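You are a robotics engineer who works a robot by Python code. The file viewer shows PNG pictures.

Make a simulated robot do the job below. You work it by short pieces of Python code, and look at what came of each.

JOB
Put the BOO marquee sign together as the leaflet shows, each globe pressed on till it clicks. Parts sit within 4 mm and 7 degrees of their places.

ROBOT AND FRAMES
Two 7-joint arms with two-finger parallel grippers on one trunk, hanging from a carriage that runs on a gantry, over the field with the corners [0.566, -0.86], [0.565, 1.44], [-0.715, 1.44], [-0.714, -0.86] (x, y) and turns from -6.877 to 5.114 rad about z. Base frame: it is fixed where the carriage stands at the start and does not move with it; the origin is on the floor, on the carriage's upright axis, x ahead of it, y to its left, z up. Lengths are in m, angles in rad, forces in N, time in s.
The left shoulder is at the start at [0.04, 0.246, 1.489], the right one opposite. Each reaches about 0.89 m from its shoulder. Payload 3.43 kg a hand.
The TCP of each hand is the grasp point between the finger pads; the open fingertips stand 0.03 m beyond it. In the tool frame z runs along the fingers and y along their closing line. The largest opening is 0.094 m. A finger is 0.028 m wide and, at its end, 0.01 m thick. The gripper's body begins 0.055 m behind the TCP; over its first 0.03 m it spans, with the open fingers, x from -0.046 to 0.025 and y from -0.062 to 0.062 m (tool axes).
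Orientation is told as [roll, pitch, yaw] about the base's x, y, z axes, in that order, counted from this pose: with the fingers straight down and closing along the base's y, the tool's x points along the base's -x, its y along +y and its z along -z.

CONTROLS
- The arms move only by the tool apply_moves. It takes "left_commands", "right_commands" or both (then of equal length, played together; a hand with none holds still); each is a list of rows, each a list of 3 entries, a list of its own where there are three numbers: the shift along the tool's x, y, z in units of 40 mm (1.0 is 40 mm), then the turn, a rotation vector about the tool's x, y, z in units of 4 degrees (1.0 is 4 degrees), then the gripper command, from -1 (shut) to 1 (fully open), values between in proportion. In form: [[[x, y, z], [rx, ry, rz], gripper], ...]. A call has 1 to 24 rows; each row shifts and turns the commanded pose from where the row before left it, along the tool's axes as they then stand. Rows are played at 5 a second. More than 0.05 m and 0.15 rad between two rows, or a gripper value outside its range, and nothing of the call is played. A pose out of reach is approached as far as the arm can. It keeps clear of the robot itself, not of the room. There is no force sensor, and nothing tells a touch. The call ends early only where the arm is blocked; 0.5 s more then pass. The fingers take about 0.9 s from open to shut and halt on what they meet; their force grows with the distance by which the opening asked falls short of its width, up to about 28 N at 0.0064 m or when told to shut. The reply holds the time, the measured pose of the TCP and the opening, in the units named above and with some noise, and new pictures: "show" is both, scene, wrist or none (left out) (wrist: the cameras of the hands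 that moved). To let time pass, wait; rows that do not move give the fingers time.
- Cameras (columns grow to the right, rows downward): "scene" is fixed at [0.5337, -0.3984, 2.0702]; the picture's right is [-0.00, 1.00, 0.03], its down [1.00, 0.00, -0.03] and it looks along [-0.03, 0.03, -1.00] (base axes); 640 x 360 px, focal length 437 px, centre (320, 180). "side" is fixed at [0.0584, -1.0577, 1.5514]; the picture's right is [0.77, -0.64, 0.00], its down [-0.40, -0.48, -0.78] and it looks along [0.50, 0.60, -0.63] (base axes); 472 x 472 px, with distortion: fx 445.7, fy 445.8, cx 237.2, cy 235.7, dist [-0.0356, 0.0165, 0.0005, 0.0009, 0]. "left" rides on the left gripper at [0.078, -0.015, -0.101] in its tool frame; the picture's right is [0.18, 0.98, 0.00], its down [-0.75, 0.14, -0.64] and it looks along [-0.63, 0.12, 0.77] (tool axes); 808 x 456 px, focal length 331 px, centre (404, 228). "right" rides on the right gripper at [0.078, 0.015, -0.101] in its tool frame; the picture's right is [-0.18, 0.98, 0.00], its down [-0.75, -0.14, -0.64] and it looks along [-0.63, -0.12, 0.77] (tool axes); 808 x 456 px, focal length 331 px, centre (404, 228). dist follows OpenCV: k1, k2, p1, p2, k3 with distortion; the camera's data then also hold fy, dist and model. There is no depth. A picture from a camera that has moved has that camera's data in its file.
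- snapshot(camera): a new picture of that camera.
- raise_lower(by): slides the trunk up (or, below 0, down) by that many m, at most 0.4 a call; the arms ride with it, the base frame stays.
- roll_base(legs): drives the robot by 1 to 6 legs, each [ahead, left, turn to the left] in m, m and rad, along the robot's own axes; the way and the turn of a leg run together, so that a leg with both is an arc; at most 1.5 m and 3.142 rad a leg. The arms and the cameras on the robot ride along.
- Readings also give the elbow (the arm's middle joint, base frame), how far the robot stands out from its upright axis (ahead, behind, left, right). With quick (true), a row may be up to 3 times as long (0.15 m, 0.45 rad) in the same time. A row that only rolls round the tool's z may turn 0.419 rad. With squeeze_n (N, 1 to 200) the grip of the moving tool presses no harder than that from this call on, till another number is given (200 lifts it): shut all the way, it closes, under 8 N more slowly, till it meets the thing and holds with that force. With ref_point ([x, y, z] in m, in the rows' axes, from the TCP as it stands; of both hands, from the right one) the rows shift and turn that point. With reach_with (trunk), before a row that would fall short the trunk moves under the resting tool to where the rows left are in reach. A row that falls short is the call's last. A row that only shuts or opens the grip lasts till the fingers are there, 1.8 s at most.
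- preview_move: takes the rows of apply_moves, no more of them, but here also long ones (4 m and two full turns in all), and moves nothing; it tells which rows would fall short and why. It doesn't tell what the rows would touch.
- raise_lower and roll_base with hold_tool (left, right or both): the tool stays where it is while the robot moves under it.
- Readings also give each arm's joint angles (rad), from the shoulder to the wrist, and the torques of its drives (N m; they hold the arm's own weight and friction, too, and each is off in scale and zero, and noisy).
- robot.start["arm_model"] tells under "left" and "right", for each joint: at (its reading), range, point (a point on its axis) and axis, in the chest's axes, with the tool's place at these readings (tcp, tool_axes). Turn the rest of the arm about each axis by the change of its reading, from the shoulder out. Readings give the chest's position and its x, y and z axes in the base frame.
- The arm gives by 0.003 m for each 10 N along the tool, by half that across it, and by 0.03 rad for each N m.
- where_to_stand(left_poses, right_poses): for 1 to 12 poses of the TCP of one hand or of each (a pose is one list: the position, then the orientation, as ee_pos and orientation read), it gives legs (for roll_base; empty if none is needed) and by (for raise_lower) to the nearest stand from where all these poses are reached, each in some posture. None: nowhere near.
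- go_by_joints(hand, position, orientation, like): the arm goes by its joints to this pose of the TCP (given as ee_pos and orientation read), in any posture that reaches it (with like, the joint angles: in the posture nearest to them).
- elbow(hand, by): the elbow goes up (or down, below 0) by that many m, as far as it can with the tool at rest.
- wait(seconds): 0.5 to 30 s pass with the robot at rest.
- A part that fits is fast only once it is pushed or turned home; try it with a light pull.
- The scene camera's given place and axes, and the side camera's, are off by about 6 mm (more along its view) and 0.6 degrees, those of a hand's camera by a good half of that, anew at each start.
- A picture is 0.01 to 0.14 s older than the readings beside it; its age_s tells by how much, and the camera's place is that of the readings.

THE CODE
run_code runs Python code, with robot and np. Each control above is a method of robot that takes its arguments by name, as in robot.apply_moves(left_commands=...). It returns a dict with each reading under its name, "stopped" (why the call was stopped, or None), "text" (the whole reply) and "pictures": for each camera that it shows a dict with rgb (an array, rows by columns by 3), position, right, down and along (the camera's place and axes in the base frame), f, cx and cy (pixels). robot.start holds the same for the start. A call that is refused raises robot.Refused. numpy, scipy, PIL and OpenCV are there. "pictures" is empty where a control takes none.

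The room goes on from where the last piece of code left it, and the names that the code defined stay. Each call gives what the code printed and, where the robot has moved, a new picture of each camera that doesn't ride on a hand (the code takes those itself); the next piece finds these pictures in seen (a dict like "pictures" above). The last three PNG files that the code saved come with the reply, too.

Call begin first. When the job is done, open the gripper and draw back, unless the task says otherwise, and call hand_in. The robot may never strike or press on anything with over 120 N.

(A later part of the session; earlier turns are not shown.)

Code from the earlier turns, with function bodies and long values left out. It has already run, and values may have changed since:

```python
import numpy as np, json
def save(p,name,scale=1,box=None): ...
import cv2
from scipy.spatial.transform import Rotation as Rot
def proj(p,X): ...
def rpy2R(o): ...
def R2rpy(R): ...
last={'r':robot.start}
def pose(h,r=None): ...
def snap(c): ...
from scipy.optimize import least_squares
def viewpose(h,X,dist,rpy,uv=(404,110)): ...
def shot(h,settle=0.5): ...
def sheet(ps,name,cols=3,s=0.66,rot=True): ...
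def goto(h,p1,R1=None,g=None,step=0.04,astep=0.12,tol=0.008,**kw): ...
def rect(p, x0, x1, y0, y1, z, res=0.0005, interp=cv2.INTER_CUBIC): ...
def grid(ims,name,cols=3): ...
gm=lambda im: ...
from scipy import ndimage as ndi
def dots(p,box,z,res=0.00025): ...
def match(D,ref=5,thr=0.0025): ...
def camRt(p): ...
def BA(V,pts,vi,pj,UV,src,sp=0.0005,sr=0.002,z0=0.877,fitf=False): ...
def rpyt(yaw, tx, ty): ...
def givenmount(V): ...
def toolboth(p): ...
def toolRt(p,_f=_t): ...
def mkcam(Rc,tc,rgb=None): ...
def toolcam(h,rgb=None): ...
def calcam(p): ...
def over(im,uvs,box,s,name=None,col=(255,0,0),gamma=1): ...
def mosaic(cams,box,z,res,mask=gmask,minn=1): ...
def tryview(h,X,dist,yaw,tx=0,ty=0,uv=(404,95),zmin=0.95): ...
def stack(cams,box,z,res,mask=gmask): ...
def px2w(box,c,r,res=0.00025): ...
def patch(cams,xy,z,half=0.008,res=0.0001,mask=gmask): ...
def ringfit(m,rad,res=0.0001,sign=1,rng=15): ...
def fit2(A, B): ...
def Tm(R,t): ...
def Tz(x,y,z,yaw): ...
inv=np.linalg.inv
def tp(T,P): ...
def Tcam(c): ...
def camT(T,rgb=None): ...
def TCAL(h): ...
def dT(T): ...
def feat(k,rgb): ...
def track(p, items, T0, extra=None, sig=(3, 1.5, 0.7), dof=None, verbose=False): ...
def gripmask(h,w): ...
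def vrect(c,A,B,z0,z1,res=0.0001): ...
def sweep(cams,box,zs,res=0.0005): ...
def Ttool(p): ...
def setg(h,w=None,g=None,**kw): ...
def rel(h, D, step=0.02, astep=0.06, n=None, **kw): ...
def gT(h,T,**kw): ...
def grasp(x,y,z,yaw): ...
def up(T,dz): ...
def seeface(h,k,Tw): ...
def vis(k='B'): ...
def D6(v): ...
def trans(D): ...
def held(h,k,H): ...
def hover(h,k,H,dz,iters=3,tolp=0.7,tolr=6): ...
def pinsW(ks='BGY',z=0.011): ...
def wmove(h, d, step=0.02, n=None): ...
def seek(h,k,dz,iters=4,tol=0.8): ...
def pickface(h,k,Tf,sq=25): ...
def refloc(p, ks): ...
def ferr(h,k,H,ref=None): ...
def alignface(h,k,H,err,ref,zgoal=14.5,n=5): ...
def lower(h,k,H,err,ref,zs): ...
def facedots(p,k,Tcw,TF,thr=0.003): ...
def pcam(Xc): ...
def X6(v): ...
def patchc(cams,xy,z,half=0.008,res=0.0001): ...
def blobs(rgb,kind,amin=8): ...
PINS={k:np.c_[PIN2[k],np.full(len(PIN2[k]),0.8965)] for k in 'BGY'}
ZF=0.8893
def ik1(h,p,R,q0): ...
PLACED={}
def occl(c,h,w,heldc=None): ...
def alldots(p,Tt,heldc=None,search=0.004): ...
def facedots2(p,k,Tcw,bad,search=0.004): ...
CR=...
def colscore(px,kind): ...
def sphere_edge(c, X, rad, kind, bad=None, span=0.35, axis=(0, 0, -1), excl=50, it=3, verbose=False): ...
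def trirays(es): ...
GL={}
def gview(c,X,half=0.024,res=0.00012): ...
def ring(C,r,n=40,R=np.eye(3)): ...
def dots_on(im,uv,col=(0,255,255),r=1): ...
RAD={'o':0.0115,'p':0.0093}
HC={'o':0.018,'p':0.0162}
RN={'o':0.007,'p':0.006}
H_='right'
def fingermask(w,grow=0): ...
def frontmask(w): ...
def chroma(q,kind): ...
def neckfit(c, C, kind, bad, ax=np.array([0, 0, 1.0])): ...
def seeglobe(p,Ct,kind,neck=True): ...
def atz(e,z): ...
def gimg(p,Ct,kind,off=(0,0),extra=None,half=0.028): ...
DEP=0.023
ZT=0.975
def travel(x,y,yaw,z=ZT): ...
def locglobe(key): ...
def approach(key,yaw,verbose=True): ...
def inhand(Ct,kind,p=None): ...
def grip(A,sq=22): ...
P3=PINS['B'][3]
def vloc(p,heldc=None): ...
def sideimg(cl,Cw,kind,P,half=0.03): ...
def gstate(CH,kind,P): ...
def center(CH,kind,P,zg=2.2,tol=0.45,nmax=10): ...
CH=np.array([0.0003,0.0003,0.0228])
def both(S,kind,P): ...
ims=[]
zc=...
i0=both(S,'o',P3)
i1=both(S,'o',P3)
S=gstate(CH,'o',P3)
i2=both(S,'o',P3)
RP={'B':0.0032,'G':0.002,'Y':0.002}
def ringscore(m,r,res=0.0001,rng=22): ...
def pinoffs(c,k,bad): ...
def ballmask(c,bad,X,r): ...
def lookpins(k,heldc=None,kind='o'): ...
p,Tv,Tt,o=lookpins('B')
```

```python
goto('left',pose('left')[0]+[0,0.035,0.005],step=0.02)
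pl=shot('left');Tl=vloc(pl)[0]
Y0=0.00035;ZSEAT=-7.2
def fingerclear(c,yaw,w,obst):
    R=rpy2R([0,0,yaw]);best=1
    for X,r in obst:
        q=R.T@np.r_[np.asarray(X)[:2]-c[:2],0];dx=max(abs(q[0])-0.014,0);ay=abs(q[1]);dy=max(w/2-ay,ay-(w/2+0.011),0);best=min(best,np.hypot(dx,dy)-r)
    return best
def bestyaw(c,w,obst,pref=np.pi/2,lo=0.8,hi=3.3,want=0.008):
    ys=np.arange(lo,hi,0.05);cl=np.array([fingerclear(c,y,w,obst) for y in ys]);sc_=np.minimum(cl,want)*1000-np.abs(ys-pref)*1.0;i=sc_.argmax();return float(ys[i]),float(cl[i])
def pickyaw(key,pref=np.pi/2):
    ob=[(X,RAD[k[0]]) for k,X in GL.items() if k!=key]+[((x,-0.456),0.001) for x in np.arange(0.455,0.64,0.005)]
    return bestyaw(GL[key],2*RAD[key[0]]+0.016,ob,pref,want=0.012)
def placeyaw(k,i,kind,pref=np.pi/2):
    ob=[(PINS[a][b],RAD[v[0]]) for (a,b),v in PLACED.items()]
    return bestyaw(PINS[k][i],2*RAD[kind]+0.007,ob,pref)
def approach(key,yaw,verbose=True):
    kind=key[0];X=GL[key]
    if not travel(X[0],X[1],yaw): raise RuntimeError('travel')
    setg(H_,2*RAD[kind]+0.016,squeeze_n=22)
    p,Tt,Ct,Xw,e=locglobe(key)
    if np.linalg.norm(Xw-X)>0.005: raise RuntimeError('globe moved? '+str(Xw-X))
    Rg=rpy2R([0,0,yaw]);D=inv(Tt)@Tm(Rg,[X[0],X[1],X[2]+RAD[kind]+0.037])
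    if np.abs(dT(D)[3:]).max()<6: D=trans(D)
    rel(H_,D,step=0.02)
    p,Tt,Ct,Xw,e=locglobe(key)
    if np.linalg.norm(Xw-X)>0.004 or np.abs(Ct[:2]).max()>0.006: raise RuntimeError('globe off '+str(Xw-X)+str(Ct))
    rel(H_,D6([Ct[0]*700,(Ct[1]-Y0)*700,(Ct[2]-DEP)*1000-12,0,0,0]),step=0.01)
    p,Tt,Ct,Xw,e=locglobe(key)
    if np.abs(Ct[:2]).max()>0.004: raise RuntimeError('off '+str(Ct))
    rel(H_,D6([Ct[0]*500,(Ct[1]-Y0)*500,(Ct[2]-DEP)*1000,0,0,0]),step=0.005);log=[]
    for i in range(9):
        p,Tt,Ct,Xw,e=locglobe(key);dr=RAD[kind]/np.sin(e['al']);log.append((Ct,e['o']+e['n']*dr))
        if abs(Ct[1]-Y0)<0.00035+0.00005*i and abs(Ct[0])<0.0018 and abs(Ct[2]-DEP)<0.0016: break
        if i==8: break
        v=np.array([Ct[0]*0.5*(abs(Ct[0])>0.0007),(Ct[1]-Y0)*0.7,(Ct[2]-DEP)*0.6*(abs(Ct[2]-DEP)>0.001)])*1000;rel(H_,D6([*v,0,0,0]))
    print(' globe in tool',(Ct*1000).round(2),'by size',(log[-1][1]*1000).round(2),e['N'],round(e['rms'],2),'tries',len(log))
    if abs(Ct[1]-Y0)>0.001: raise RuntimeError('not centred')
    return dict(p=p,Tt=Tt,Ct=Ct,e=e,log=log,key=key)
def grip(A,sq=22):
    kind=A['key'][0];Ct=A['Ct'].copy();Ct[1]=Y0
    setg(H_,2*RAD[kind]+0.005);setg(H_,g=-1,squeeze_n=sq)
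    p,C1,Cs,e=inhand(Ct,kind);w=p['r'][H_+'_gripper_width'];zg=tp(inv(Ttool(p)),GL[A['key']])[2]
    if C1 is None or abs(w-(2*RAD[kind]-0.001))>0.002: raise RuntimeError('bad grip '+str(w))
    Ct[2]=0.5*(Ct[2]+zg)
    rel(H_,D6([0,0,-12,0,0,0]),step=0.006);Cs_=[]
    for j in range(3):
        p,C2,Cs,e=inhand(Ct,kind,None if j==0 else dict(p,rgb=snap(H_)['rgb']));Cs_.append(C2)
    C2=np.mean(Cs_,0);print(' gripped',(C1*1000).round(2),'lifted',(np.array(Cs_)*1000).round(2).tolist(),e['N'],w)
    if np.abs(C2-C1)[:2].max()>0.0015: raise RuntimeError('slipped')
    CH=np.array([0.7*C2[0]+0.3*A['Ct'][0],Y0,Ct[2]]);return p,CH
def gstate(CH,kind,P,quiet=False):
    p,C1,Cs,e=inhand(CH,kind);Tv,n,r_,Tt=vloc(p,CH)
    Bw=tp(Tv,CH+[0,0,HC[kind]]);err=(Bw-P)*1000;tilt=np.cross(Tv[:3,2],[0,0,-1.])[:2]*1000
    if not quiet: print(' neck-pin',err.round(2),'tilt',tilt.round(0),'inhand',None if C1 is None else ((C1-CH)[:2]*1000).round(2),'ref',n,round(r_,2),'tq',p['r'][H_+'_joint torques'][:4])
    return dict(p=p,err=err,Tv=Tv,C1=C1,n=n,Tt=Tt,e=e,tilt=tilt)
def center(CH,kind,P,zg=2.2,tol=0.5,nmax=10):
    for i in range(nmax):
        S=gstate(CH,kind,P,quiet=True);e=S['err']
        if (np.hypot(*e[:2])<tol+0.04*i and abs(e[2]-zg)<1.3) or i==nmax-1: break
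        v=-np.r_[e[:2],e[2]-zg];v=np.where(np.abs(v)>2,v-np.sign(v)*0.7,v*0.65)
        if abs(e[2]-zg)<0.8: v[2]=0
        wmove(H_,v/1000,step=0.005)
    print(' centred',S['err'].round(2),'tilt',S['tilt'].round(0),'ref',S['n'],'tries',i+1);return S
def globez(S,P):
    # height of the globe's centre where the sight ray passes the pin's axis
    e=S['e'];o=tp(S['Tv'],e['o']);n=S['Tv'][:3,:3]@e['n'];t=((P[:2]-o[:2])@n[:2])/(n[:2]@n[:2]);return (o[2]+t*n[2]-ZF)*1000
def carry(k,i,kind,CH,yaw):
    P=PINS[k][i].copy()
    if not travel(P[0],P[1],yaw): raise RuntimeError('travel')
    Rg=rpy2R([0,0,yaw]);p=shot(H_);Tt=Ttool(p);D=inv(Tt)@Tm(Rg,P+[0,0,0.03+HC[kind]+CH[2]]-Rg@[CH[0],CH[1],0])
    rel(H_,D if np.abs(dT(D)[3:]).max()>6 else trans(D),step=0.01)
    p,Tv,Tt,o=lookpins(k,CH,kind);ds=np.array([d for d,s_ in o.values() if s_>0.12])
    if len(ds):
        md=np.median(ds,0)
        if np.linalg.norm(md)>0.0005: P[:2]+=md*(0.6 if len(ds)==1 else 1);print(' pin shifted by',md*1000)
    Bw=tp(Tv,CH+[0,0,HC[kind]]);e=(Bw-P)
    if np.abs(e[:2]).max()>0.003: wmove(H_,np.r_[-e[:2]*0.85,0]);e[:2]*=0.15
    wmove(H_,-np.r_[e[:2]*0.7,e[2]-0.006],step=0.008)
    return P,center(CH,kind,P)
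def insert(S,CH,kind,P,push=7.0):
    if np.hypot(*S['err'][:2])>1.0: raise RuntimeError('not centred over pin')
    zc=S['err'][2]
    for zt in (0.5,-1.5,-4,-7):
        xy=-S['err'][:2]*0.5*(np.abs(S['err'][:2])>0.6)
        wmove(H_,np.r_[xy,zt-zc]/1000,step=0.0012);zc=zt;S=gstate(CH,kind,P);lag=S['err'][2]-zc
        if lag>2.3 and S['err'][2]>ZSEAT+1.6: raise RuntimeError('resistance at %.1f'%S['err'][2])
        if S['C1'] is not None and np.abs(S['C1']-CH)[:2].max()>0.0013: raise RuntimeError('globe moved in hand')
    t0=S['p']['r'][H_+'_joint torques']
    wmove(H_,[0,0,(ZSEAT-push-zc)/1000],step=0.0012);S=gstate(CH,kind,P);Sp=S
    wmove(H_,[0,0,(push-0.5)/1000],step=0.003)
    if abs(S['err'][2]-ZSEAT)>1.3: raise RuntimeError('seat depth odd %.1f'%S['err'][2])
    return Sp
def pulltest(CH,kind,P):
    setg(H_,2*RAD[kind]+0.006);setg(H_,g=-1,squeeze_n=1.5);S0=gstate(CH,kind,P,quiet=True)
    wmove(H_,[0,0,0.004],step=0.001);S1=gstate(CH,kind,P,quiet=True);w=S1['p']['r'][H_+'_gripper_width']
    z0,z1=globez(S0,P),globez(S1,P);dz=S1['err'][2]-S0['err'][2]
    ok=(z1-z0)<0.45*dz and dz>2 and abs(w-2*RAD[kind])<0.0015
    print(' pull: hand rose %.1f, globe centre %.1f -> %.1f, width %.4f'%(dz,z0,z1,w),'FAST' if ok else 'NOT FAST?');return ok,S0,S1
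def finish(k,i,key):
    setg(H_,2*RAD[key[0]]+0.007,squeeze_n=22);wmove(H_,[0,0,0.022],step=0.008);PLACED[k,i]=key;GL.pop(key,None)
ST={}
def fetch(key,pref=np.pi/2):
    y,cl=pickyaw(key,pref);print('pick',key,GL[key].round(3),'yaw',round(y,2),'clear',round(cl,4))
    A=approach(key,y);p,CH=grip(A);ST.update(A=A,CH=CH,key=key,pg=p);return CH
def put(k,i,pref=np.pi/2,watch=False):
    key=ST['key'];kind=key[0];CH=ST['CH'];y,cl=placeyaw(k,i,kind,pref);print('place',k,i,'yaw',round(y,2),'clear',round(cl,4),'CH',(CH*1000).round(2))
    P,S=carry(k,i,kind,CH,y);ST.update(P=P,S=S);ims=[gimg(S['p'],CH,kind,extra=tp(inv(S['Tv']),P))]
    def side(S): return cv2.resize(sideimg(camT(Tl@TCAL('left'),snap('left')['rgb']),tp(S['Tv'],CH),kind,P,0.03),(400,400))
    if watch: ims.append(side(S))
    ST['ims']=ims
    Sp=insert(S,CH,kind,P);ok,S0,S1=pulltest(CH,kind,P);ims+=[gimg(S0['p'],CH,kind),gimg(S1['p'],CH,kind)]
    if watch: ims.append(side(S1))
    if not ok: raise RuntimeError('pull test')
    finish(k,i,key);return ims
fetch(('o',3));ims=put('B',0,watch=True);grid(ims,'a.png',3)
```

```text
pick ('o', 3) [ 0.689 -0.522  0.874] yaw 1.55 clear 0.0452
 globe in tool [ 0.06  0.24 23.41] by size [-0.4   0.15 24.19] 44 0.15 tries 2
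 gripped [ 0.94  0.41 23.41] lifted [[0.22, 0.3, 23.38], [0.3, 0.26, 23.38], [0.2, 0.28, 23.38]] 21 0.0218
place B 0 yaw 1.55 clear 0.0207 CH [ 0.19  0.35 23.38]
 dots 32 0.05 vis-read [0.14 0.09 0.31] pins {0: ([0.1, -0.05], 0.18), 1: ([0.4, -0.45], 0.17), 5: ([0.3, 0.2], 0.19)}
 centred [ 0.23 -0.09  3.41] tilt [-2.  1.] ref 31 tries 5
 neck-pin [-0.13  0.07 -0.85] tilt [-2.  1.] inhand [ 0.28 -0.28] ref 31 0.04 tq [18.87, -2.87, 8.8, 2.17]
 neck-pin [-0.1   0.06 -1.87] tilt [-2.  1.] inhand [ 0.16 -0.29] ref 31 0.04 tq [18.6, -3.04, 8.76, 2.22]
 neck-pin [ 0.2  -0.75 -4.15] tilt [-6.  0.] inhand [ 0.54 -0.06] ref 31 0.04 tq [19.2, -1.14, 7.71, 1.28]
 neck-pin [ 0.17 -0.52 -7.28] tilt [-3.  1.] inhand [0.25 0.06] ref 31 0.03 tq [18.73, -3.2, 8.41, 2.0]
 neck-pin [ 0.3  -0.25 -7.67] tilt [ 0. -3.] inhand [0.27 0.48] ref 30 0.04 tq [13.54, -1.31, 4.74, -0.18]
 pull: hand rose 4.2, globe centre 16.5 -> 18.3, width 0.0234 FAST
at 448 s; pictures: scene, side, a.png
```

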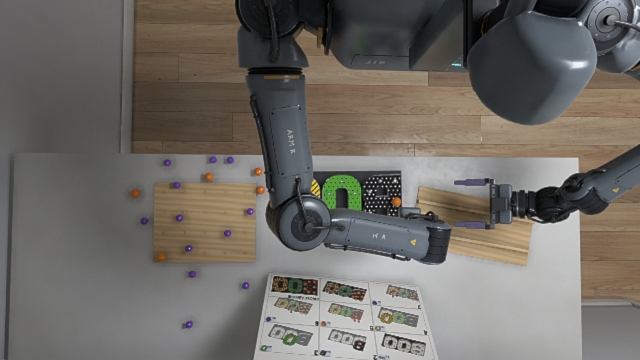

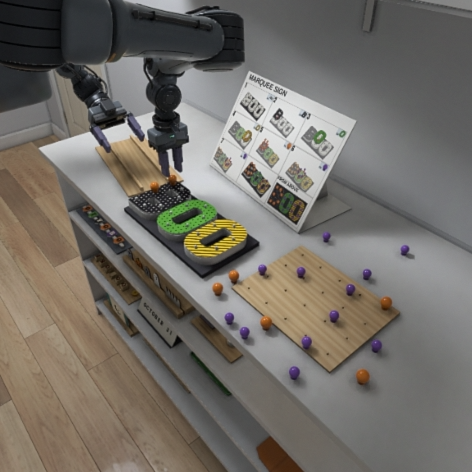

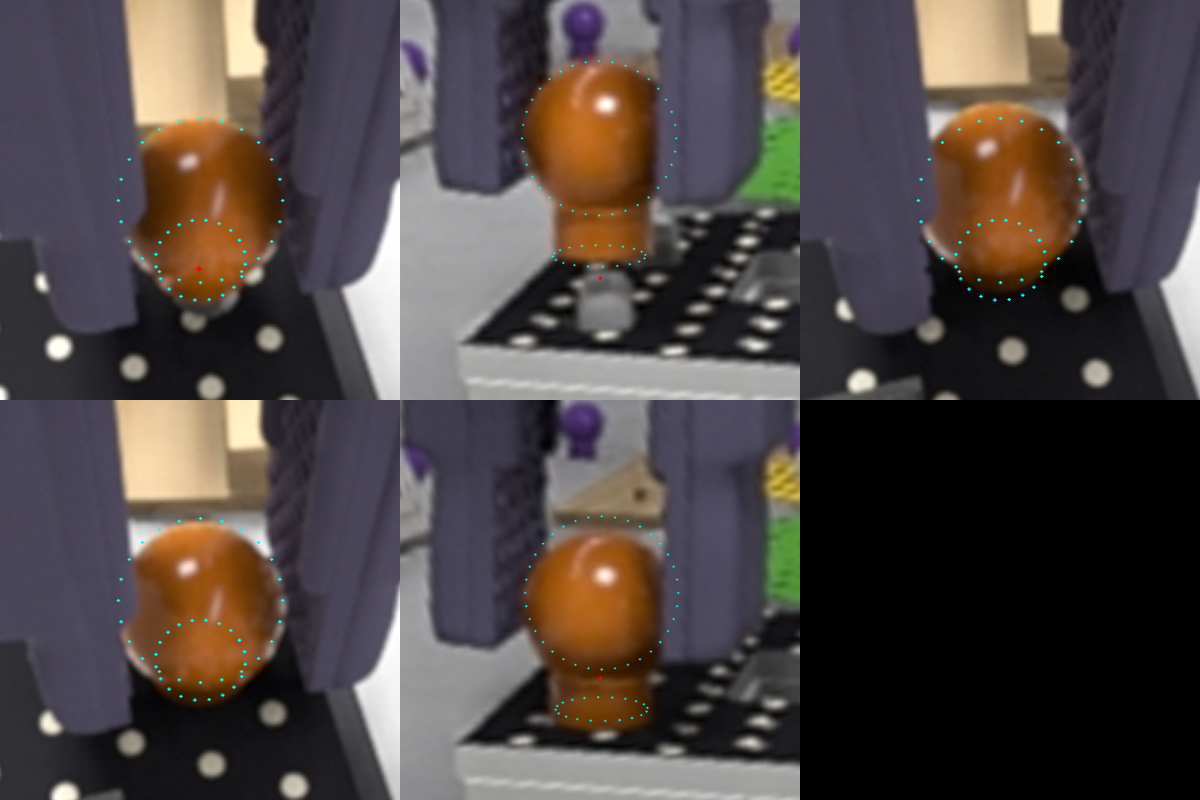

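```python
def toprise(p,Tv,P,kind):
    Cp=tp(inv(Tv),np.r_[P[:2],ZF+HC[kind]]);c=toolcam(H_,p['rgb']);bad=frontmask(p['r'][H_+'_gripper_width'])
    e=sphere_edge(c,Cp,RAD[kind],kind,bad,axis=(0,0,1),excl=55)
    if e is None: return np.nan
    v=Cp-e['o'];d=np.linalg.norm(v);n=v/d;e1=np.array([0,0,-1.]);e1-=n*(e1@n);s_=np.linalg.norm(e1);e1/=s_
    q=e['pts']-np.outer(e['pts']@n,n);q/=np.linalg.norm(q,axis=1)[:,None];cs=q@e1;ok=cs>0.8
    if ok.sum()<4: return np.nan
    r=(np.arccos(e['pts'][ok]@n)-np.arcsin(RAD[kind]/d))*d
    return float(np.median(r/cs[ok])/s_*1000)
def pulltest(CH,kind,P):
    setg(H_,2*RAD[kind]+0.006);setg(H_,g=-1,squeeze_n=1.5);S0=gstate(CH,kind,P,quiet=True)
    wmove(H_,[0,0,0.004],step=0.001);S1=gstate(CH,kind,P,quiet=True);w=S1['p']['r'][H_+'_gripper_width']
    if S1['err'][2]-S0['err'][2]<3: wmove(H_,[0,0,0.0012]);S1=gstate(CH,kind,P,quiet=True)
    z0,z1=toprise(S0['p'],S0['Tv'],P,kind),toprise(S1['p'],S1['Tv'],P,kind);dz=S1['err'][2]-S0['err'][2]
    ok=(z1-z0)<0.35*dz and dz>2 and abs(w-2*RAD[kind])<0.0015
    print(' pull: hand rose %.1f, globe above seat %.1f -> %.1f, width %.4f'%(dz,z0,z1,w),'FAST' if ok else 'NOT FAST?');return ok,S0,S1
OFF=np.zeros(3);VRD=[]
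def vloc(p,heldc=None):
    h=p['h'];Tr=Ttool(p);Tt=Tr.copy();Tt[:3,3]+=OFF;hw=None if heldc is None else tp(Tt,heldc)
    P,uv=alldots(p,Tt,hw,search=0.003);C=TCAL(h)
    def f(x): return np.r_[((pcam(tp(inv(Tt@X6(x)@C),P))-uv)/0.15).ravel(),x/np.r_[[0.0008]*3,[0.0012,0.0012,0.003]]]
    s=least_squares(f,np.zeros(6),loss='soft_l1',x_scale=1e-3);Tv=Tt@X6(s.x)
    if len(P)>15 and h==H_: VRD.append(np.r_[Tv[:3,3]-Tr[:3,3],Rot.from_matrix(Tv[:3,:3]@Tr[:3,:3].T).as_rotvec()])
    return Tv,len(P),(np.median(np.abs(s.fun[:-6]))*0.15 if len(P) else 9),Tr
def updoff():
    m=np.mean(VRD[-10:],0);OFF[:]=m[:3];print(' sign offset (vis-read)',(m*1000).round(2))
allims=[]
for key,i in ((('o',1),5),(('o',2),1)):
    fetch(key);allims+=put('B',i,watch=True);updoff()
grid(allims,'a.png',5)
```

```text
pick ('o', 1) [ 0.51  -0.506  0.868] yaw 0.9 clear 0.0121
 globe in tool [-0.39  0.22 22.17] by size [-1.74 -0.04 24.48] 33 0.14 tries 4
 gripped [ 0.78  0.24 22.17] lifted [[0.49, 0.45, 22.14], [0.42, 0.41, 22.14], [0.44, 0.47, 22.14]] 19 0.0223
place B 5 yaw 1.55 clear 0.0207 CH [ 0.2   0.35 22.14]
 dots 46 0.05 vis-read [0.33 0.96 0.42] pins {1: ([0.05, -0.35], 0.19), 2: ([0.1, -0.25], 0.19), 5: ([-0.1, -0.0], 0.19), 6: ([0.65, -0.6], 0.16)}
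 centred [-0.18  0.17  2.58] tilt [-3. -0.] ref 43 tries 3
 neck-pin [-0.32 -0.22 -1.19] tilt [-4. -0.] inhand [0.75 0.24] ref 42 0.05 tq [15.77, -2.73, 8.84, 3.15]
 neck-pin [ 0.45 -0.12 -2.78] tilt [-4. -1.] inhand [0.6  0.39] ref 42 0.05 tq [15.54, -3.04, 8.75, 3.11]
 neck-pin [-0.4  -0.45 -5.78] tilt [-4.  0.] inhand [-0.29 -0.16] ref 42 0.06 tq [15.25, -3.1, 8.61, 3.31]
 neck-pin [ 0.39 -0.09 -7.39] tilt [-4. -1.] inhand [0.6  0.12] ref 42 0.06 tq [14.54, -1.38, 6.8, 1.95]
 neck-pin [ 0.4   0.31 -9.01] tilt [-3. -2.] inhand [-0.31  0.12] ref 42 0.06 tq [11.5, -1.47, 3.9, 0.1]
Traceback (most recent call last):
  File "code62", line 30, in <module>
    fetch(key);allims+=put('B',i,watch=True);updoff()
                       ~~~^^^^^^^^^^^^^^^^^^
  File "code61", line 113, in put
    Sp=insert(S,CH,kind,P);ok,S0,S1=pulltest(CH,kind,P);ims+=[gimg(S0['p'],CH,kind),gimg(S1['p'],CH,kind)]
  File "code61", line 93, in insert
    if abs(S['err'][2]-ZSEAT)>1.3: raise RuntimeError('seat depth odd %.1f'%S['err'][2])
                                   ^^^^^^^^^^^^^^^^^^^^^^^^^^^^^^^^^^^^^^^^^^^^^^^^^^^^^
RuntimeError: seat depth odd -9.0
at 480 s; pictures: scene, side
```

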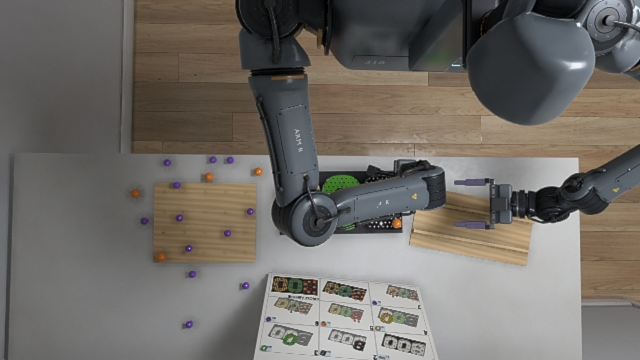

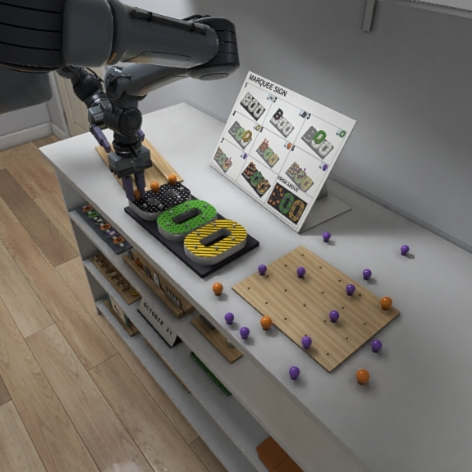

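```python
def side(S,kind,P,CH): return cv2.resize(sideimg(camT(Tl@TCAL('left'),snap('left')['rgb']),tp(S['Tv'],CH),kind,P,0.03),(400,400))
CH=ST['CH'];P=ST['P'];S=gstate(CH,'o',P);ims=[side(S,'o',P,CH)]
ok,S0,S1=pulltest(CH,'o',P);ims+=[side(S1,'o',P,CH),gimg(S0['p'],CH,'o'),gimg(S1['p'],CH,'o')];grid(ims,'a.png',4)
if ok: finish('B',5,('o',1));updoff()
```

```text
neck-pin [ 0.13  0.33 -8.83] tilt [-4. -2.] inhand [-0.27 -0.08] ref 42 0.06 tq [14.93, -2.78, 8.07, 2.38]
 pull: hand rose 4.5, globe above seat -0.4 -> -0.4, width 0.0234 FAST
 sign offset (vis-read) [ 0.37 -0.01  0.38  0.01  0.53  2.31]
at 487 s; pictures: scene, side, a.png
```

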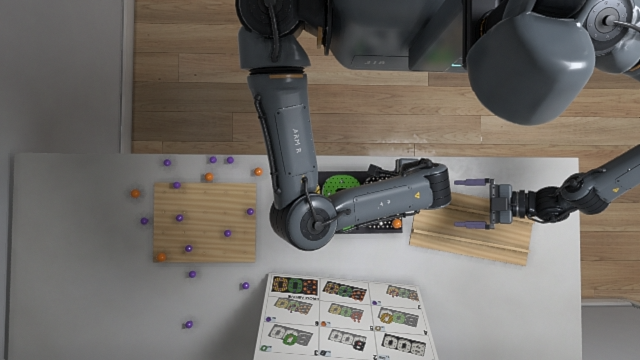

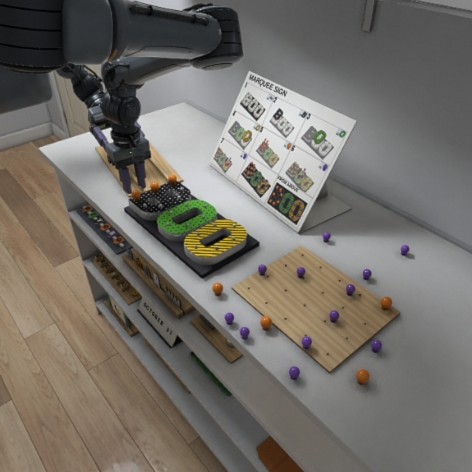

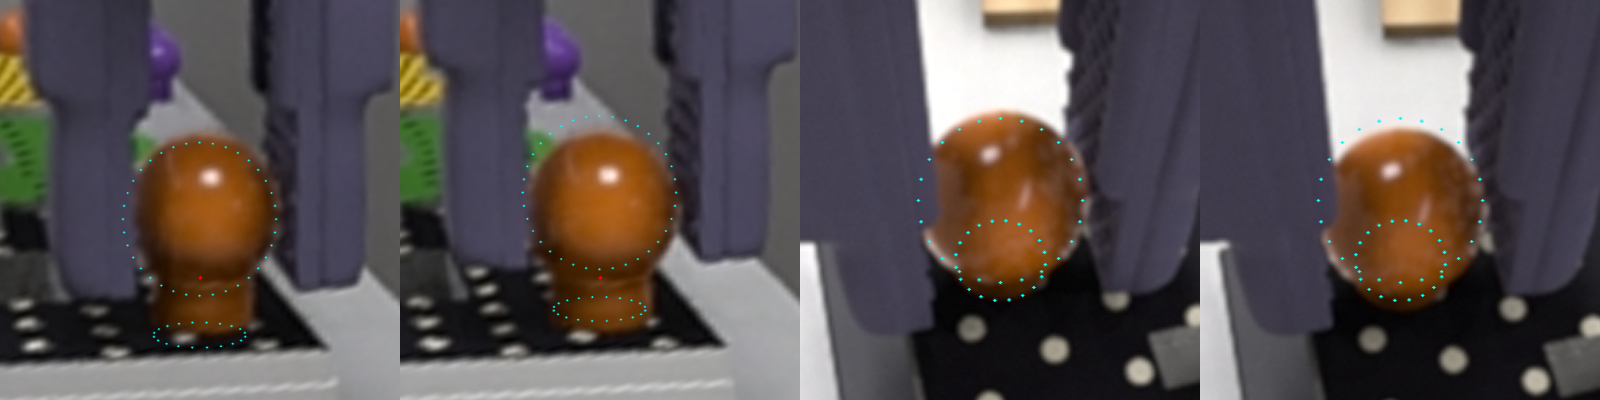

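```python
def grip(A,sq=28,_g=grip): return _g(A,sq)
fetch(('o',2));CH=ST['CH'];y,cl=placeyaw('B',1,'o');print(y,cl);P,S=carry('B',1,'o',CH,y);ST.update(P=P)
zc=S['err'][2]
for zt in (0.5,-1.5,-4,-5.5):
    wmove(H_,np.r_[-S['err'][:2]*0.5*(np.abs(S['err'][:2])>0.6),zt-zc]/1000,step=0.0012);zc=zt;S=gstate(CH,'o',P)
    assert S['err'][2]-zc<2.3
    if S['err'][2]<-5: break
ims=[side(S,'o',P,CH)]
ok,S0,S1=pulltest(CH,'o',P);ims+=[side(S1,'o',P,CH),gimg(S0['p'],CH,'o'),gimg(S1['p'],CH,'o')];grid(ims,'a.png',4)
```

```text
pick ('o', 2) [ 0.459 -0.513  0.868] yaw 1.55 clear 0.0423
 globe in tool [ 0.09  0.82 23.46] by size [-0.54  0.7  24.55] 36 0.16 tries 5
 gripped [ 0.14  0.24 23.46] lifted [[0.12, 0.17, 23.44], [0.16, 0.19, 23.44], [0.02, 0.2, 23.44]] 22 0.0218
1.5500000000000007 0.018711791702640118
 dots 46 0.05 vis-read [ 0.33 -1.21  0.37] pins {2: ([-0.1, 0.3], 0.21), 4: ([0.15, 0.6], 0.19), 6: ([0.35, -0.1], 0.18)}
 centred [ 0.17 -0.27  3.48] tilt [-4.  1.] ref 44 tries 2
 neck-pin [ 0.25 -0.2   1.04] tilt [-3.  1.] inhand [-0.07 -0.  ] ref 44 0.04 tq [18.84, -2.18, 8.96, 2.64]
 neck-pin [ 0.41 -0.19 -1.33] tilt [-3.  2.] inhand [-0.13  0.21] ref 43 0.04 tq [18.87, -2.29, 8.89, 2.69]
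 neck-pin [ 0.38 -0.21 -4.5 ] tilt [-3.  1.] inhand [-0.07  0.28] ref 43 0.03 tq [19.05, -2.16, 8.96, 2.61]
 neck-pin [ 0.39 -0.19 -5.47] tilt [-3.  2.] inhand [0.23 0.38] ref 43 0.04 tq [18.71, -2.47, 8.89, 2.54]
 pull: hand rose 4.4, globe above seat 0.1 -> 5.4, width 0.0231 NOT FAST?
at 520 s; pictures: scene, side, a.png
```

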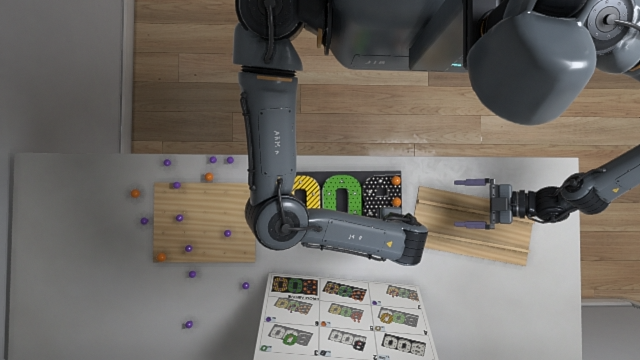

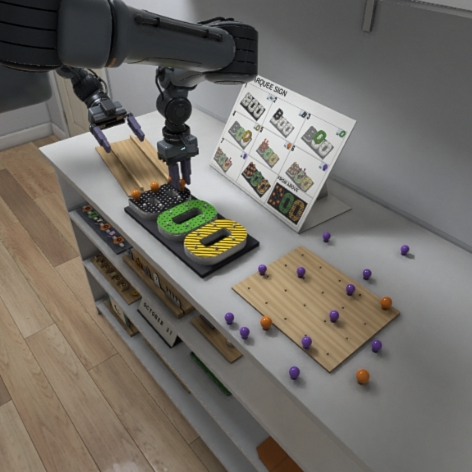

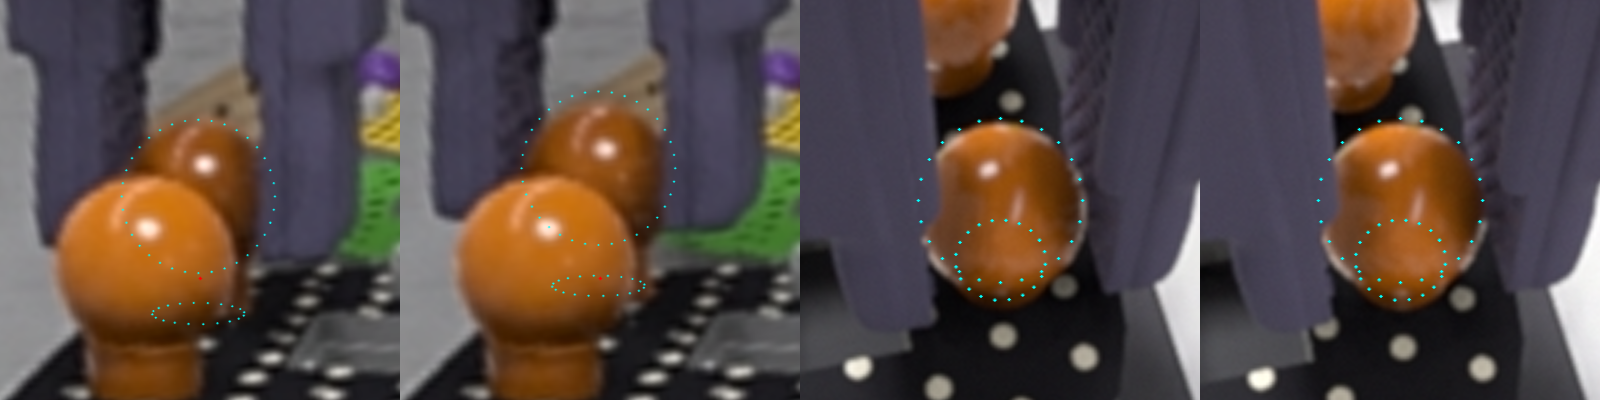

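```python
wmove(H_,[0,0,-0.0045],step=0.0012);S=gstate(CH,'o',P)
setg(H_,0.029,squeeze_n=28)
wmove(H_,np.r_[-S['err'][:2]*0.6,ZSEAT-S['err'][2]]/1000);S=gstate(CH,'o',P)
setg(H_,g=-1,squeeze_n=28);S=gstate(CH,'o',P);print(toprise(S['p'],S['Tv'],P,'o'))
wmove(H_,[0,0,-0.007],step=0.0012);S=gstate(CH,'o',P)
wmove(H_,[0,0,0.0065],step=0.003)
ok,S0,S1=pulltest(CH,'o',P);ims=[side(S1,'o',P,CH),gimg(S0['p'],CH,'o'),gimg(S1['p'],CH,'o')];grid(ims,'a.png',3)
if ok: finish('B',1,('o',2));updoff()
def insert(S,CH,kind,P,push=7.0):
    if np.hypot(*S['err'][:2])>1.0: raise RuntimeError('not centred over pin')
    zc=S['err'][2]
    for zt in (0.5,-1.5,-4,-7):
        xy=-S['err'][:2]*0.5*(np.abs(S['err'][:2])>0.6)
        wmove(H_,np.r_[xy,zt-zc]/1000,step=0.0012);zc=zt;S=gstate(CH,kind,P);lag=S['err'][2]-zc
        if lag>2.3 and S['err'][2]>ZSEAT+1.6: raise RuntimeError('resistance at %.1f'%S['err'][2])
        if S['C1'] is not None and np.abs(S['C1']-CH)[:2].max()>0.0013: raise RuntimeError('globe moved in hand')
    wmove(H_,[0,0,(ZSEAT-push-zc)/1000],step=0.0012);S=gstate(CH,kind,P);Sp=S
    wmove(H_,[0,0,(S['err'][2]-(ZSEAT-push)-0.5)/1000],step=0.003)
    if not(-3<S['err'][2]-ZSEAT<1.3): raise RuntimeError('seat depth odd %.1f'%S['err'][2])
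    return Sp
```

```text
neck-pin [ 0.21 -0.64 -5.57] tilt [-3.  1.] inhand [1.25 0.74] ref 42 0.04 tq [18.6, -2.36, 8.51, 2.24]
 neck-pin [-0.7  -0.73 -7.28] tilt [-3.  1.] inhand [-0.05 -0.69] ref 42 0.03 tq [18.88, -1.93, 8.87, 2.58]
 neck-pin [ 0.15 -0.77 -7.19] tilt [-3.  2.] inhand [0.25 0.48] ref 43 0.03 tq [17.98, -2.76, 8.59, 3.11]
-0.4992044197889412
 neck-pin [ 0.16 -0.76 -7.25] tilt [-2. -3.] inhand [0.26 0.54] ref 43 0.04 tq [13.65, -1.37, 5.11, 0.5]
 pull: hand rose 4.1, globe above seat -0.5 -> -0.6, width 0.0234 FAST
 sign offset (vis-read) [ 1.19 -0.14  0.34  1.81 -0.37  0.67]
at 535 s; pictures: scene, side, a.png
```

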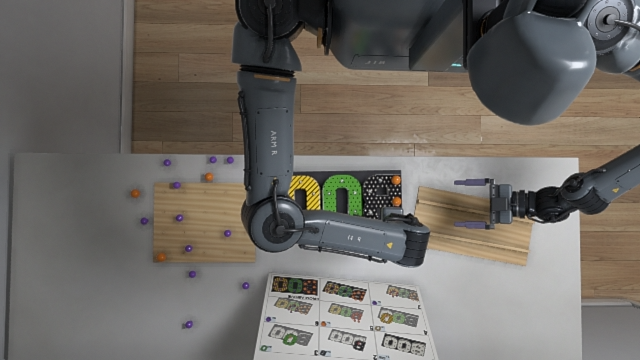

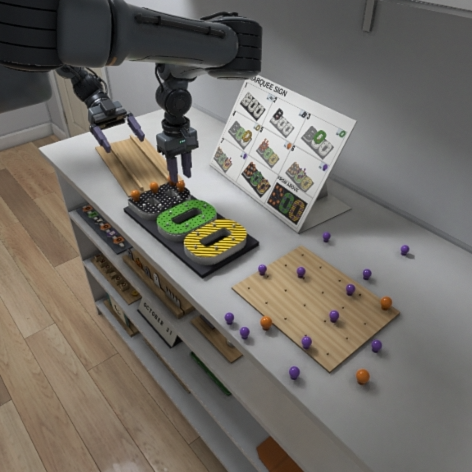

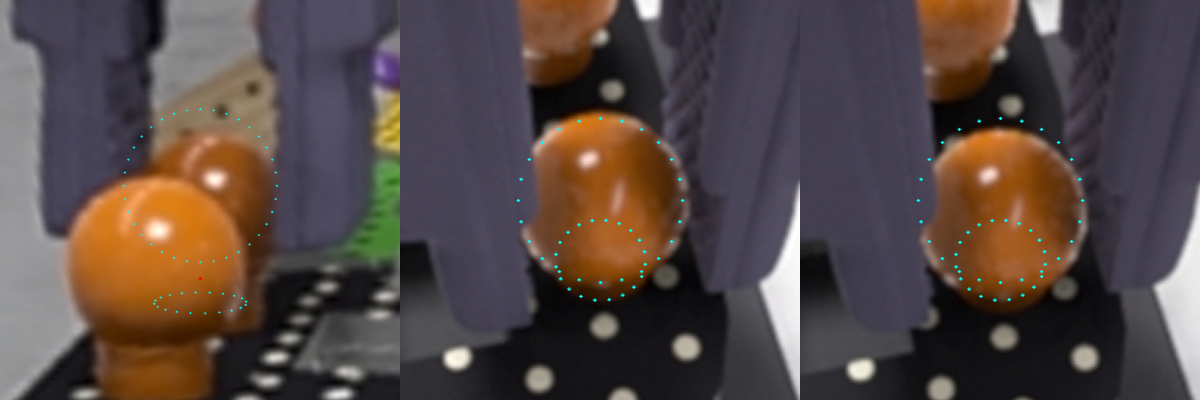

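```python
allims=[]
try:
    for key,i in ((('o',4),6),(('o',5),2),(('o',6),4)):
        fetch(key);allims+=put('B',i);updoff()
finally:
    if allims: grid(allims,'a.png',3)
```

```text
pick ('o', 4) [ 0.475 -0.648  0.868] yaw 2.2 clear 0.0132
 globe in tool [-0.18  0.19 22.77] by size [ 0.07  0.24 22.33] 32 0.19 tries 2
 gripped [-0.08  0.1  22.77] lifted [[-0.38, 0.13, 22.74], [-0.36, 0.12, 22.74], [-0.48, 0.06, 22.74]] 17 0.0216
place B 6 yaw 1.55 clear 0.0187 CH [-0.34  0.35 22.74]
 dots 50 0.06 vis-read [ 1.75  0.2  -0.  ] pins {2: ([0.2, 0.65], 0.18), 4: ([0.45, 0.05], 0.19)}
 centred [0.55 0.03 1.56] tilt [-0. -2.] ref 49 tries 4
 neck-pin [0.59 0.04 1.59] tilt [-0. -2.] inhand None ref 50 0.06 tq [15.64, -2.2, 8.54, 3.41]
 neck-pin [-0.19 -0.75 -0.88] tilt [-0. -2.] inhand None ref 49 0.07 tq [15.73, -2.41, 8.52, 3.45]
 neck-pin [-0.17  0.29 -2.94] tilt [ 0. -2.] inhand None ref 48 0.06 tq [15.58, -2.26, 8.53, 3.6]
 neck-pin [ 0.09  1.33 -6.31] tilt [-0. -3.] inhand None ref 48 0.06 tq [15.58, -1.93, 8.58, 3.52]
 neck-pin [  0.3    1.29 -10.01] tilt [-2. -3.] inhand None ref 46 0.07 tq [13.48, -1.04, 5.47, 1.88]
 pull: hand rose 3.0, globe above seat nan -> nan, width 0.0000 NOT FAST?
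Traceback (most recent call last):
  File "code66", line 5, in <module>
    fetch(key);allims+=put('B',i);updoff()
                       ~~~^^^^^^^
  File "code61", line 115, in put
    if not ok: raise RuntimeError('pull test')
               ^^^^^^^^^^^^^^^^^^^^^^^^^^^^^^^
RuntimeError: pull test
at 572 s; pictures: scene, side
```

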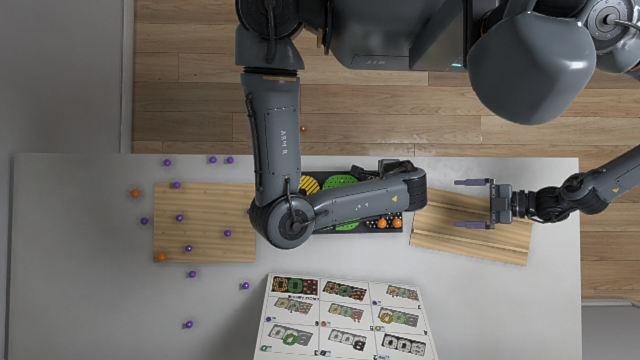

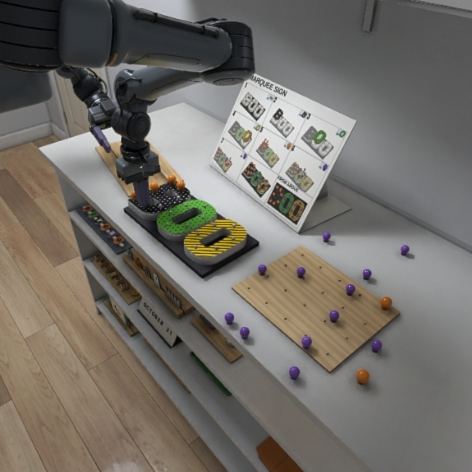

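```python
wmove(H_,[0,0,0.03],step=0.008);setg(H_,0.04,squeeze_n=20);wmove(H_,[0,0,0.04])
print(ST['pg']['r']['right_gripper_width'],ST['pg']['r']['right_ee_pos'],ST['S']['p']['r']['right_gripper_width'])
grid([gimg(ST['A']['p'],ST['A']['Ct'],'o'),gimg(ST['pg'],ST['CH'],'o'),gimg(ST['S']['p'],ST['CH'],'o')],'a.png',3)
s_=snap('scene');save(s_,'b.png',4,(110,90,430,290))
p=shot(H_);save(np.rot90(p['rgb'],2).copy(),'c.png',1.5)
```

```text
0.0216 [0.474, -0.6481, 0.9026] 0.0
at 576 s; pictures: scene, side, a.png, b.png, c.png
```

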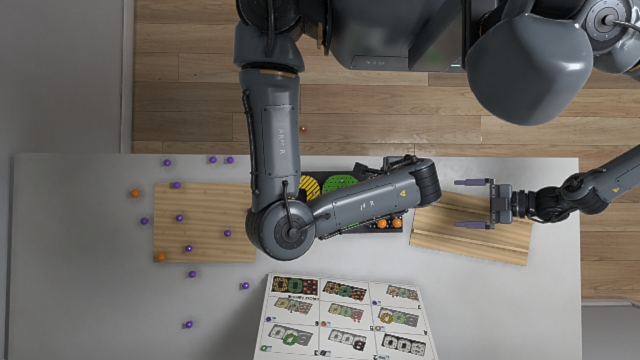

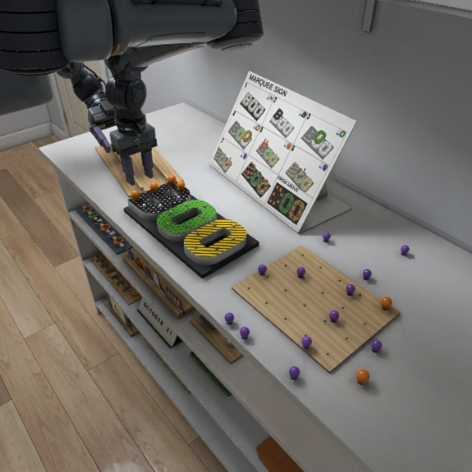

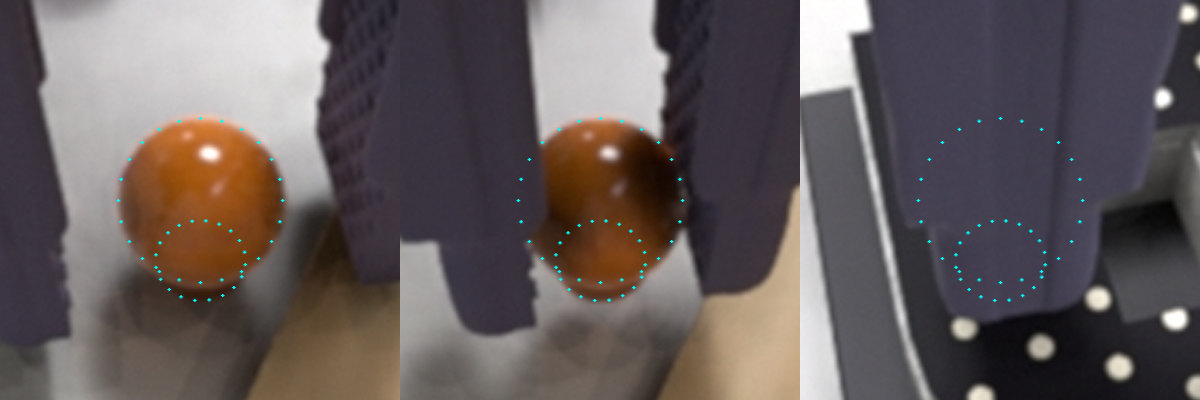

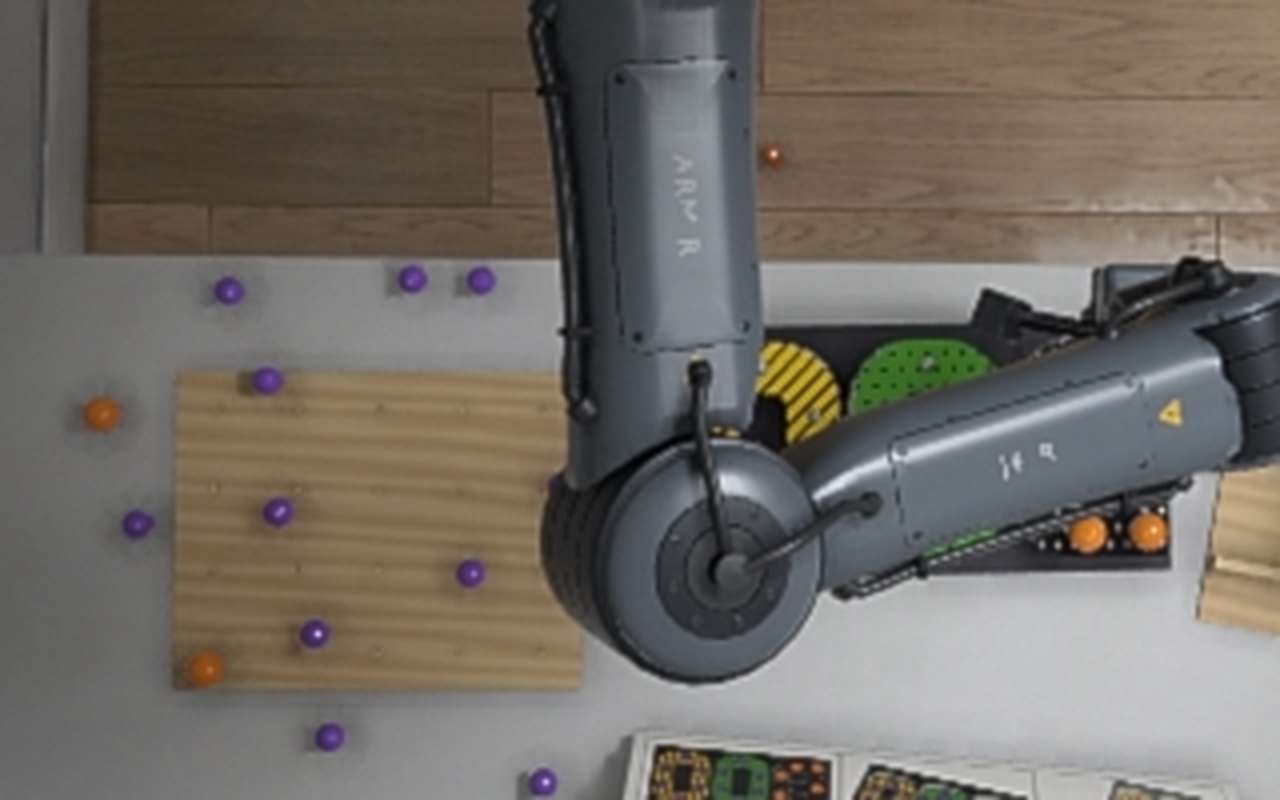

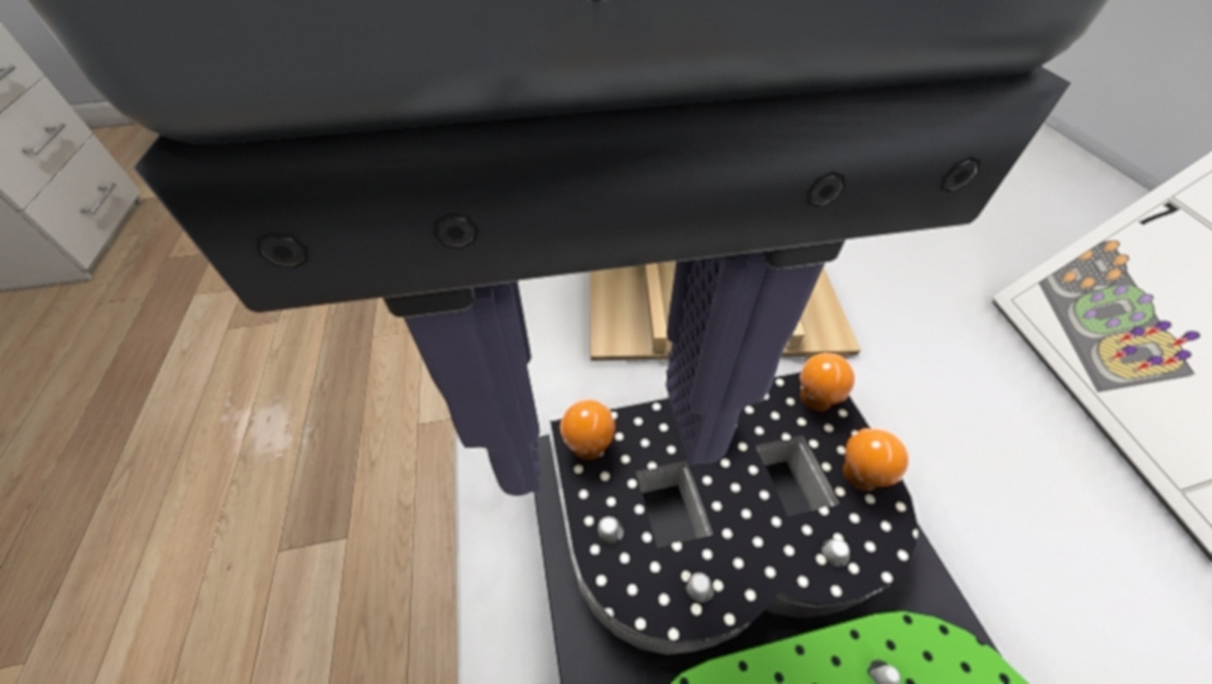

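```python
FLOOR=GL.pop(('o',4));DEP=0.020;SQC=12
def grip(A,sq=None):
    sq=sq or SQC;kind=A['key'][0];Ct=A['Ct'].copy();Ct[1]=Y0
    setg(H_,2*RAD[kind]+0.005);setg(H_,g=-1,squeeze_n=sq)
    p,C1,Cs,e=inhand(Ct,kind);w=p['r'][H_+'_gripper_width'];zg=tp(inv(Ttool(p)),GL[A['key']])[2]
    if C1 is None or abs(w-(2*RAD[kind]-0.0005))>0.002: raise RuntimeError('bad grip '+str(w))
    Ct[2]=0.5*(Ct[2]+zg)
    rel(H_,D6([0,0,-8,0,0,0]),step=0.004);Cs_=[];ws=[]
    for j in range(3):
        p,C2,Cs,e=inhand(Ct,kind);Cs_.append(C2);ws.append(p['r'][H_+'_gripper_width'])
    C2=np.mean(Cs_,0);print(' gripped',(C1*1000).round(2),'lifted',(np.array(Cs_)*1000).round(2).tolist(),e['N'],w,ws)
    if np.abs(C2-C1)[:2].max()>0.0015: raise RuntimeError('slipped')
    ST['w']=ws[-1];return p,np.array([0.7*C2[0]+0.3*A['Ct'][0],Y0,Ct[2]])
def checkheld(CH,kind,tag=''):
    p,C,Cs,e=inhand(CH,kind,dict(snap(H_),r=last['r'],h=H_));w=last['r'][H_+'_gripper_width'];ST.setdefault('trail',[]).append(p)
    if C is None or abs(w-ST['w'])>0.001 or np.abs(C-CH)[:2].max()>0.0016: raise RuntimeError('hold changed at %s: w %.4f C %s'%(tag,w,C))
    return ((C-CH)[:2]*1000).round(1).tolist(),w
def haul(CH,kind,x,y,yaw,z=ZT):
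    ST['trail']=[];log=[];p,R=pose(H_)
    goto(H_,[p[0],p[1],z],step=0.02);log.append(checkheld(CH,kind,'up'))
    p,R=pose(H_);y0=R2rpy(R)[2];y0=y0+2*np.pi if y0<-1.2 else y0
    W=[p[:2]]
    if abs(y-p[1])>0.15:
        if p[0]<0.53: W.append([0.55,p[1]+0.03])
        if p[0]>0.66: W.append([0.62,min(p[1]+0.08,-0.56) if p[1]<-0.56 else p[1]])
        if x<0.53: W.append([0.55,y-0.04])
    W=np.array(W+[[x,y]],float);Ls=np.r_[0,np.cumsum(np.linalg.norm(np.diff(W,axis=0),axis=1))]
    for j in range(1,len(W)):
        n=int(np.ceil((Ls[j]-Ls[j-1])/0.16))
        for t in np.arange(1,n+1)/n:
            q=W[j-1]+(W[j]-W[j-1])*t;f_=(Ls[j-1]+t*(Ls[j]-Ls[j-1]))/Ls[-1]
            if not goto(H_,[q[0],q[1],z],rpy2R([0,0,y0+(yaw-y0)*f_]),step=0.022,astep=0.08,tol=0.012): raise RuntimeError('haul')
            log.append(checkheld(CH,kind,str(q)))
    print(' carry',log)
def carry(k,i,kind,CH,yaw):
    P=PINS[k][i].copy();haul(CH,kind,P[0]-OFF[0],P[1]-OFF[1],yaw)
    Rg=rpy2R([0,0,yaw]);p=shot(H_);Tt=Ttool(p);D=inv(Tt)@Tm(Rg,P-OFF+[0,0,0.03+HC[kind]+CH[2]]-Rg@[CH[0],CH[1],0])
    rel(H_,D if np.abs(dT(D)[3:]).max()>6 else trans(D),step=0.01)
    p,Tv,Tt,o=lookpins(k,CH,kind);ds=np.array([d for d,s_ in o.values() if s_>0.12]);checkheld(CH,kind,'over pin')
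    if len(ds):
        md=np.median(ds,0)
        if np.linalg.norm(md)>0.0005: P[:2]+=md*(0.6 if len(ds)==1 else 1);print(' pin shifted by',md*1000)
    Bw=tp(Tv,CH+[0,0,HC[kind]]);e=(Bw-P)
    if np.abs(e[:2]).max()>0.003: wmove(H_,np.r_[-e[:2]*0.85,0]);e[:2]*=0.15
    wmove(H_,-np.r_[e[:2]*0.7,e[2]-0.006],step=0.008)
    return P,center(CH,kind,P)
def insert(S,CH,kind,P,push=7.0):
    if np.hypot(*S['err'][:2])>1.0: raise RuntimeError('not centred over pin')
    checkheld(CH,kind,'before insert');zc=S['err'][2]
    for zt in (0.5,-1.5,-4,-6):
        xy=-S['err'][:2]*0.5*(np.abs(S['err'][:2])>0.6)
        wmove(H_,np.r_[xy,zt-zc]/1000,step=0.0012);zc=zt;S=gstate(CH,kind,P);lag=S['err'][2]-zc
        if lag>2.3 and S['err'][2]>ZSEAT+1.6: raise RuntimeError('resistance at %.1f'%S['err'][2])
        if S['C1'] is None or np.abs(S['C1']-CH)[:2].max()>0.0013: raise RuntimeError('globe moved in hand')
    setg(H_,g=-1,squeeze_n=24)
    wmove(H_,[0,0,(ZSEAT-push-zc)/1000],step=0.0012);S=gstate(CH,kind,P);Sp=S
    wmove(H_,[0,0,(S['err'][2]-(ZSEAT-push)-0.5)/1000],step=0.003)
    if not(-3<S['err'][2]-ZSEAT<1.3): raise RuntimeError('seat depth odd %.1f'%S['err'][2])
    return Sp
fetch(('o',5));ims=put('B',2);updoff();grid(ims,'a.png',3)
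```

```text
pick ('o', 5) [ 0.694 -0.773  0.874] yaw 1.55 clear 0.0492
 globe in tool [-1.29  0.11 19.53] by size [-0.81  0.2  18.74] 39 0.19 tries 5
 gripped [-0.6   0.38 19.53] lifted [[-1.83, 0.21, 19.5], [-1.21, 0.27, 19.5], [-1.46, 0.26, 19.5]] 21 0.0226 [0.0226, 0.0226, 0.0226]
place B 2 yaw 1.4 clear 0.0087 CH [-1.44  0.35 19.5 ]
 carry [([0.3, -0.1], 0.0226), ([0.2, 0.3], 0.0226), ([-0.0, -0.2], 0.0226), ([0.7, -0.2], 0.0226), ([0.4, -0.1], 0.0226), ([0.3, 0.0], 0.0226)]
 dots 44 0.07 vis-read [ 1.6  -0.77  0.16] pins {4: ([-0.35, 0.35], 0.2), 6: ([0.85, -0.05], 0.18)}
 centred [-0.49  0.11  2.55] tilt [-3.  6.] ref 41 tries 2
 neck-pin [-1.36  0.04  0.98] tilt [-3.  6.] inhand [ 0.29 -0.08] ref 42 0.07 tq [17.92, -1.53, 8.83, 2.89]
 neck-pin [ 0.2  -0.06 -1.13] tilt [-3.  6.] inhand [-1.33 -0.82] ref 40 0.07 tq [17.99, -1.83, 8.91, 2.88]
Traceback (most recent call last):
  File "code68", line 61, in <module>
    fetch(('o',5));ims=put('B',2);updoff();grid(ims,'a.png',3)
                       ~~~^^^^^^^
  File "code61", line 113, in put
    Sp=insert(S,CH,kind,P);ok,S0,S1=pulltest(CH,kind,P);ims+=[gimg(S0['p'],CH,kind),gimg(S1['p'],CH,kind)]
  File "code68", line 55, in insert
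    if S['C1'] is None or np.abs(S['C1']-CH)[:2].max()>0.0013: raise RuntimeError('globe moved in hand')
                                                               ^^^^^^^^^^^^^^^^^^^^^^^^^^^^^^^^^^^^^^^^^
RuntimeError: globe moved in hand
at 610 s; pictures: scene, side
```

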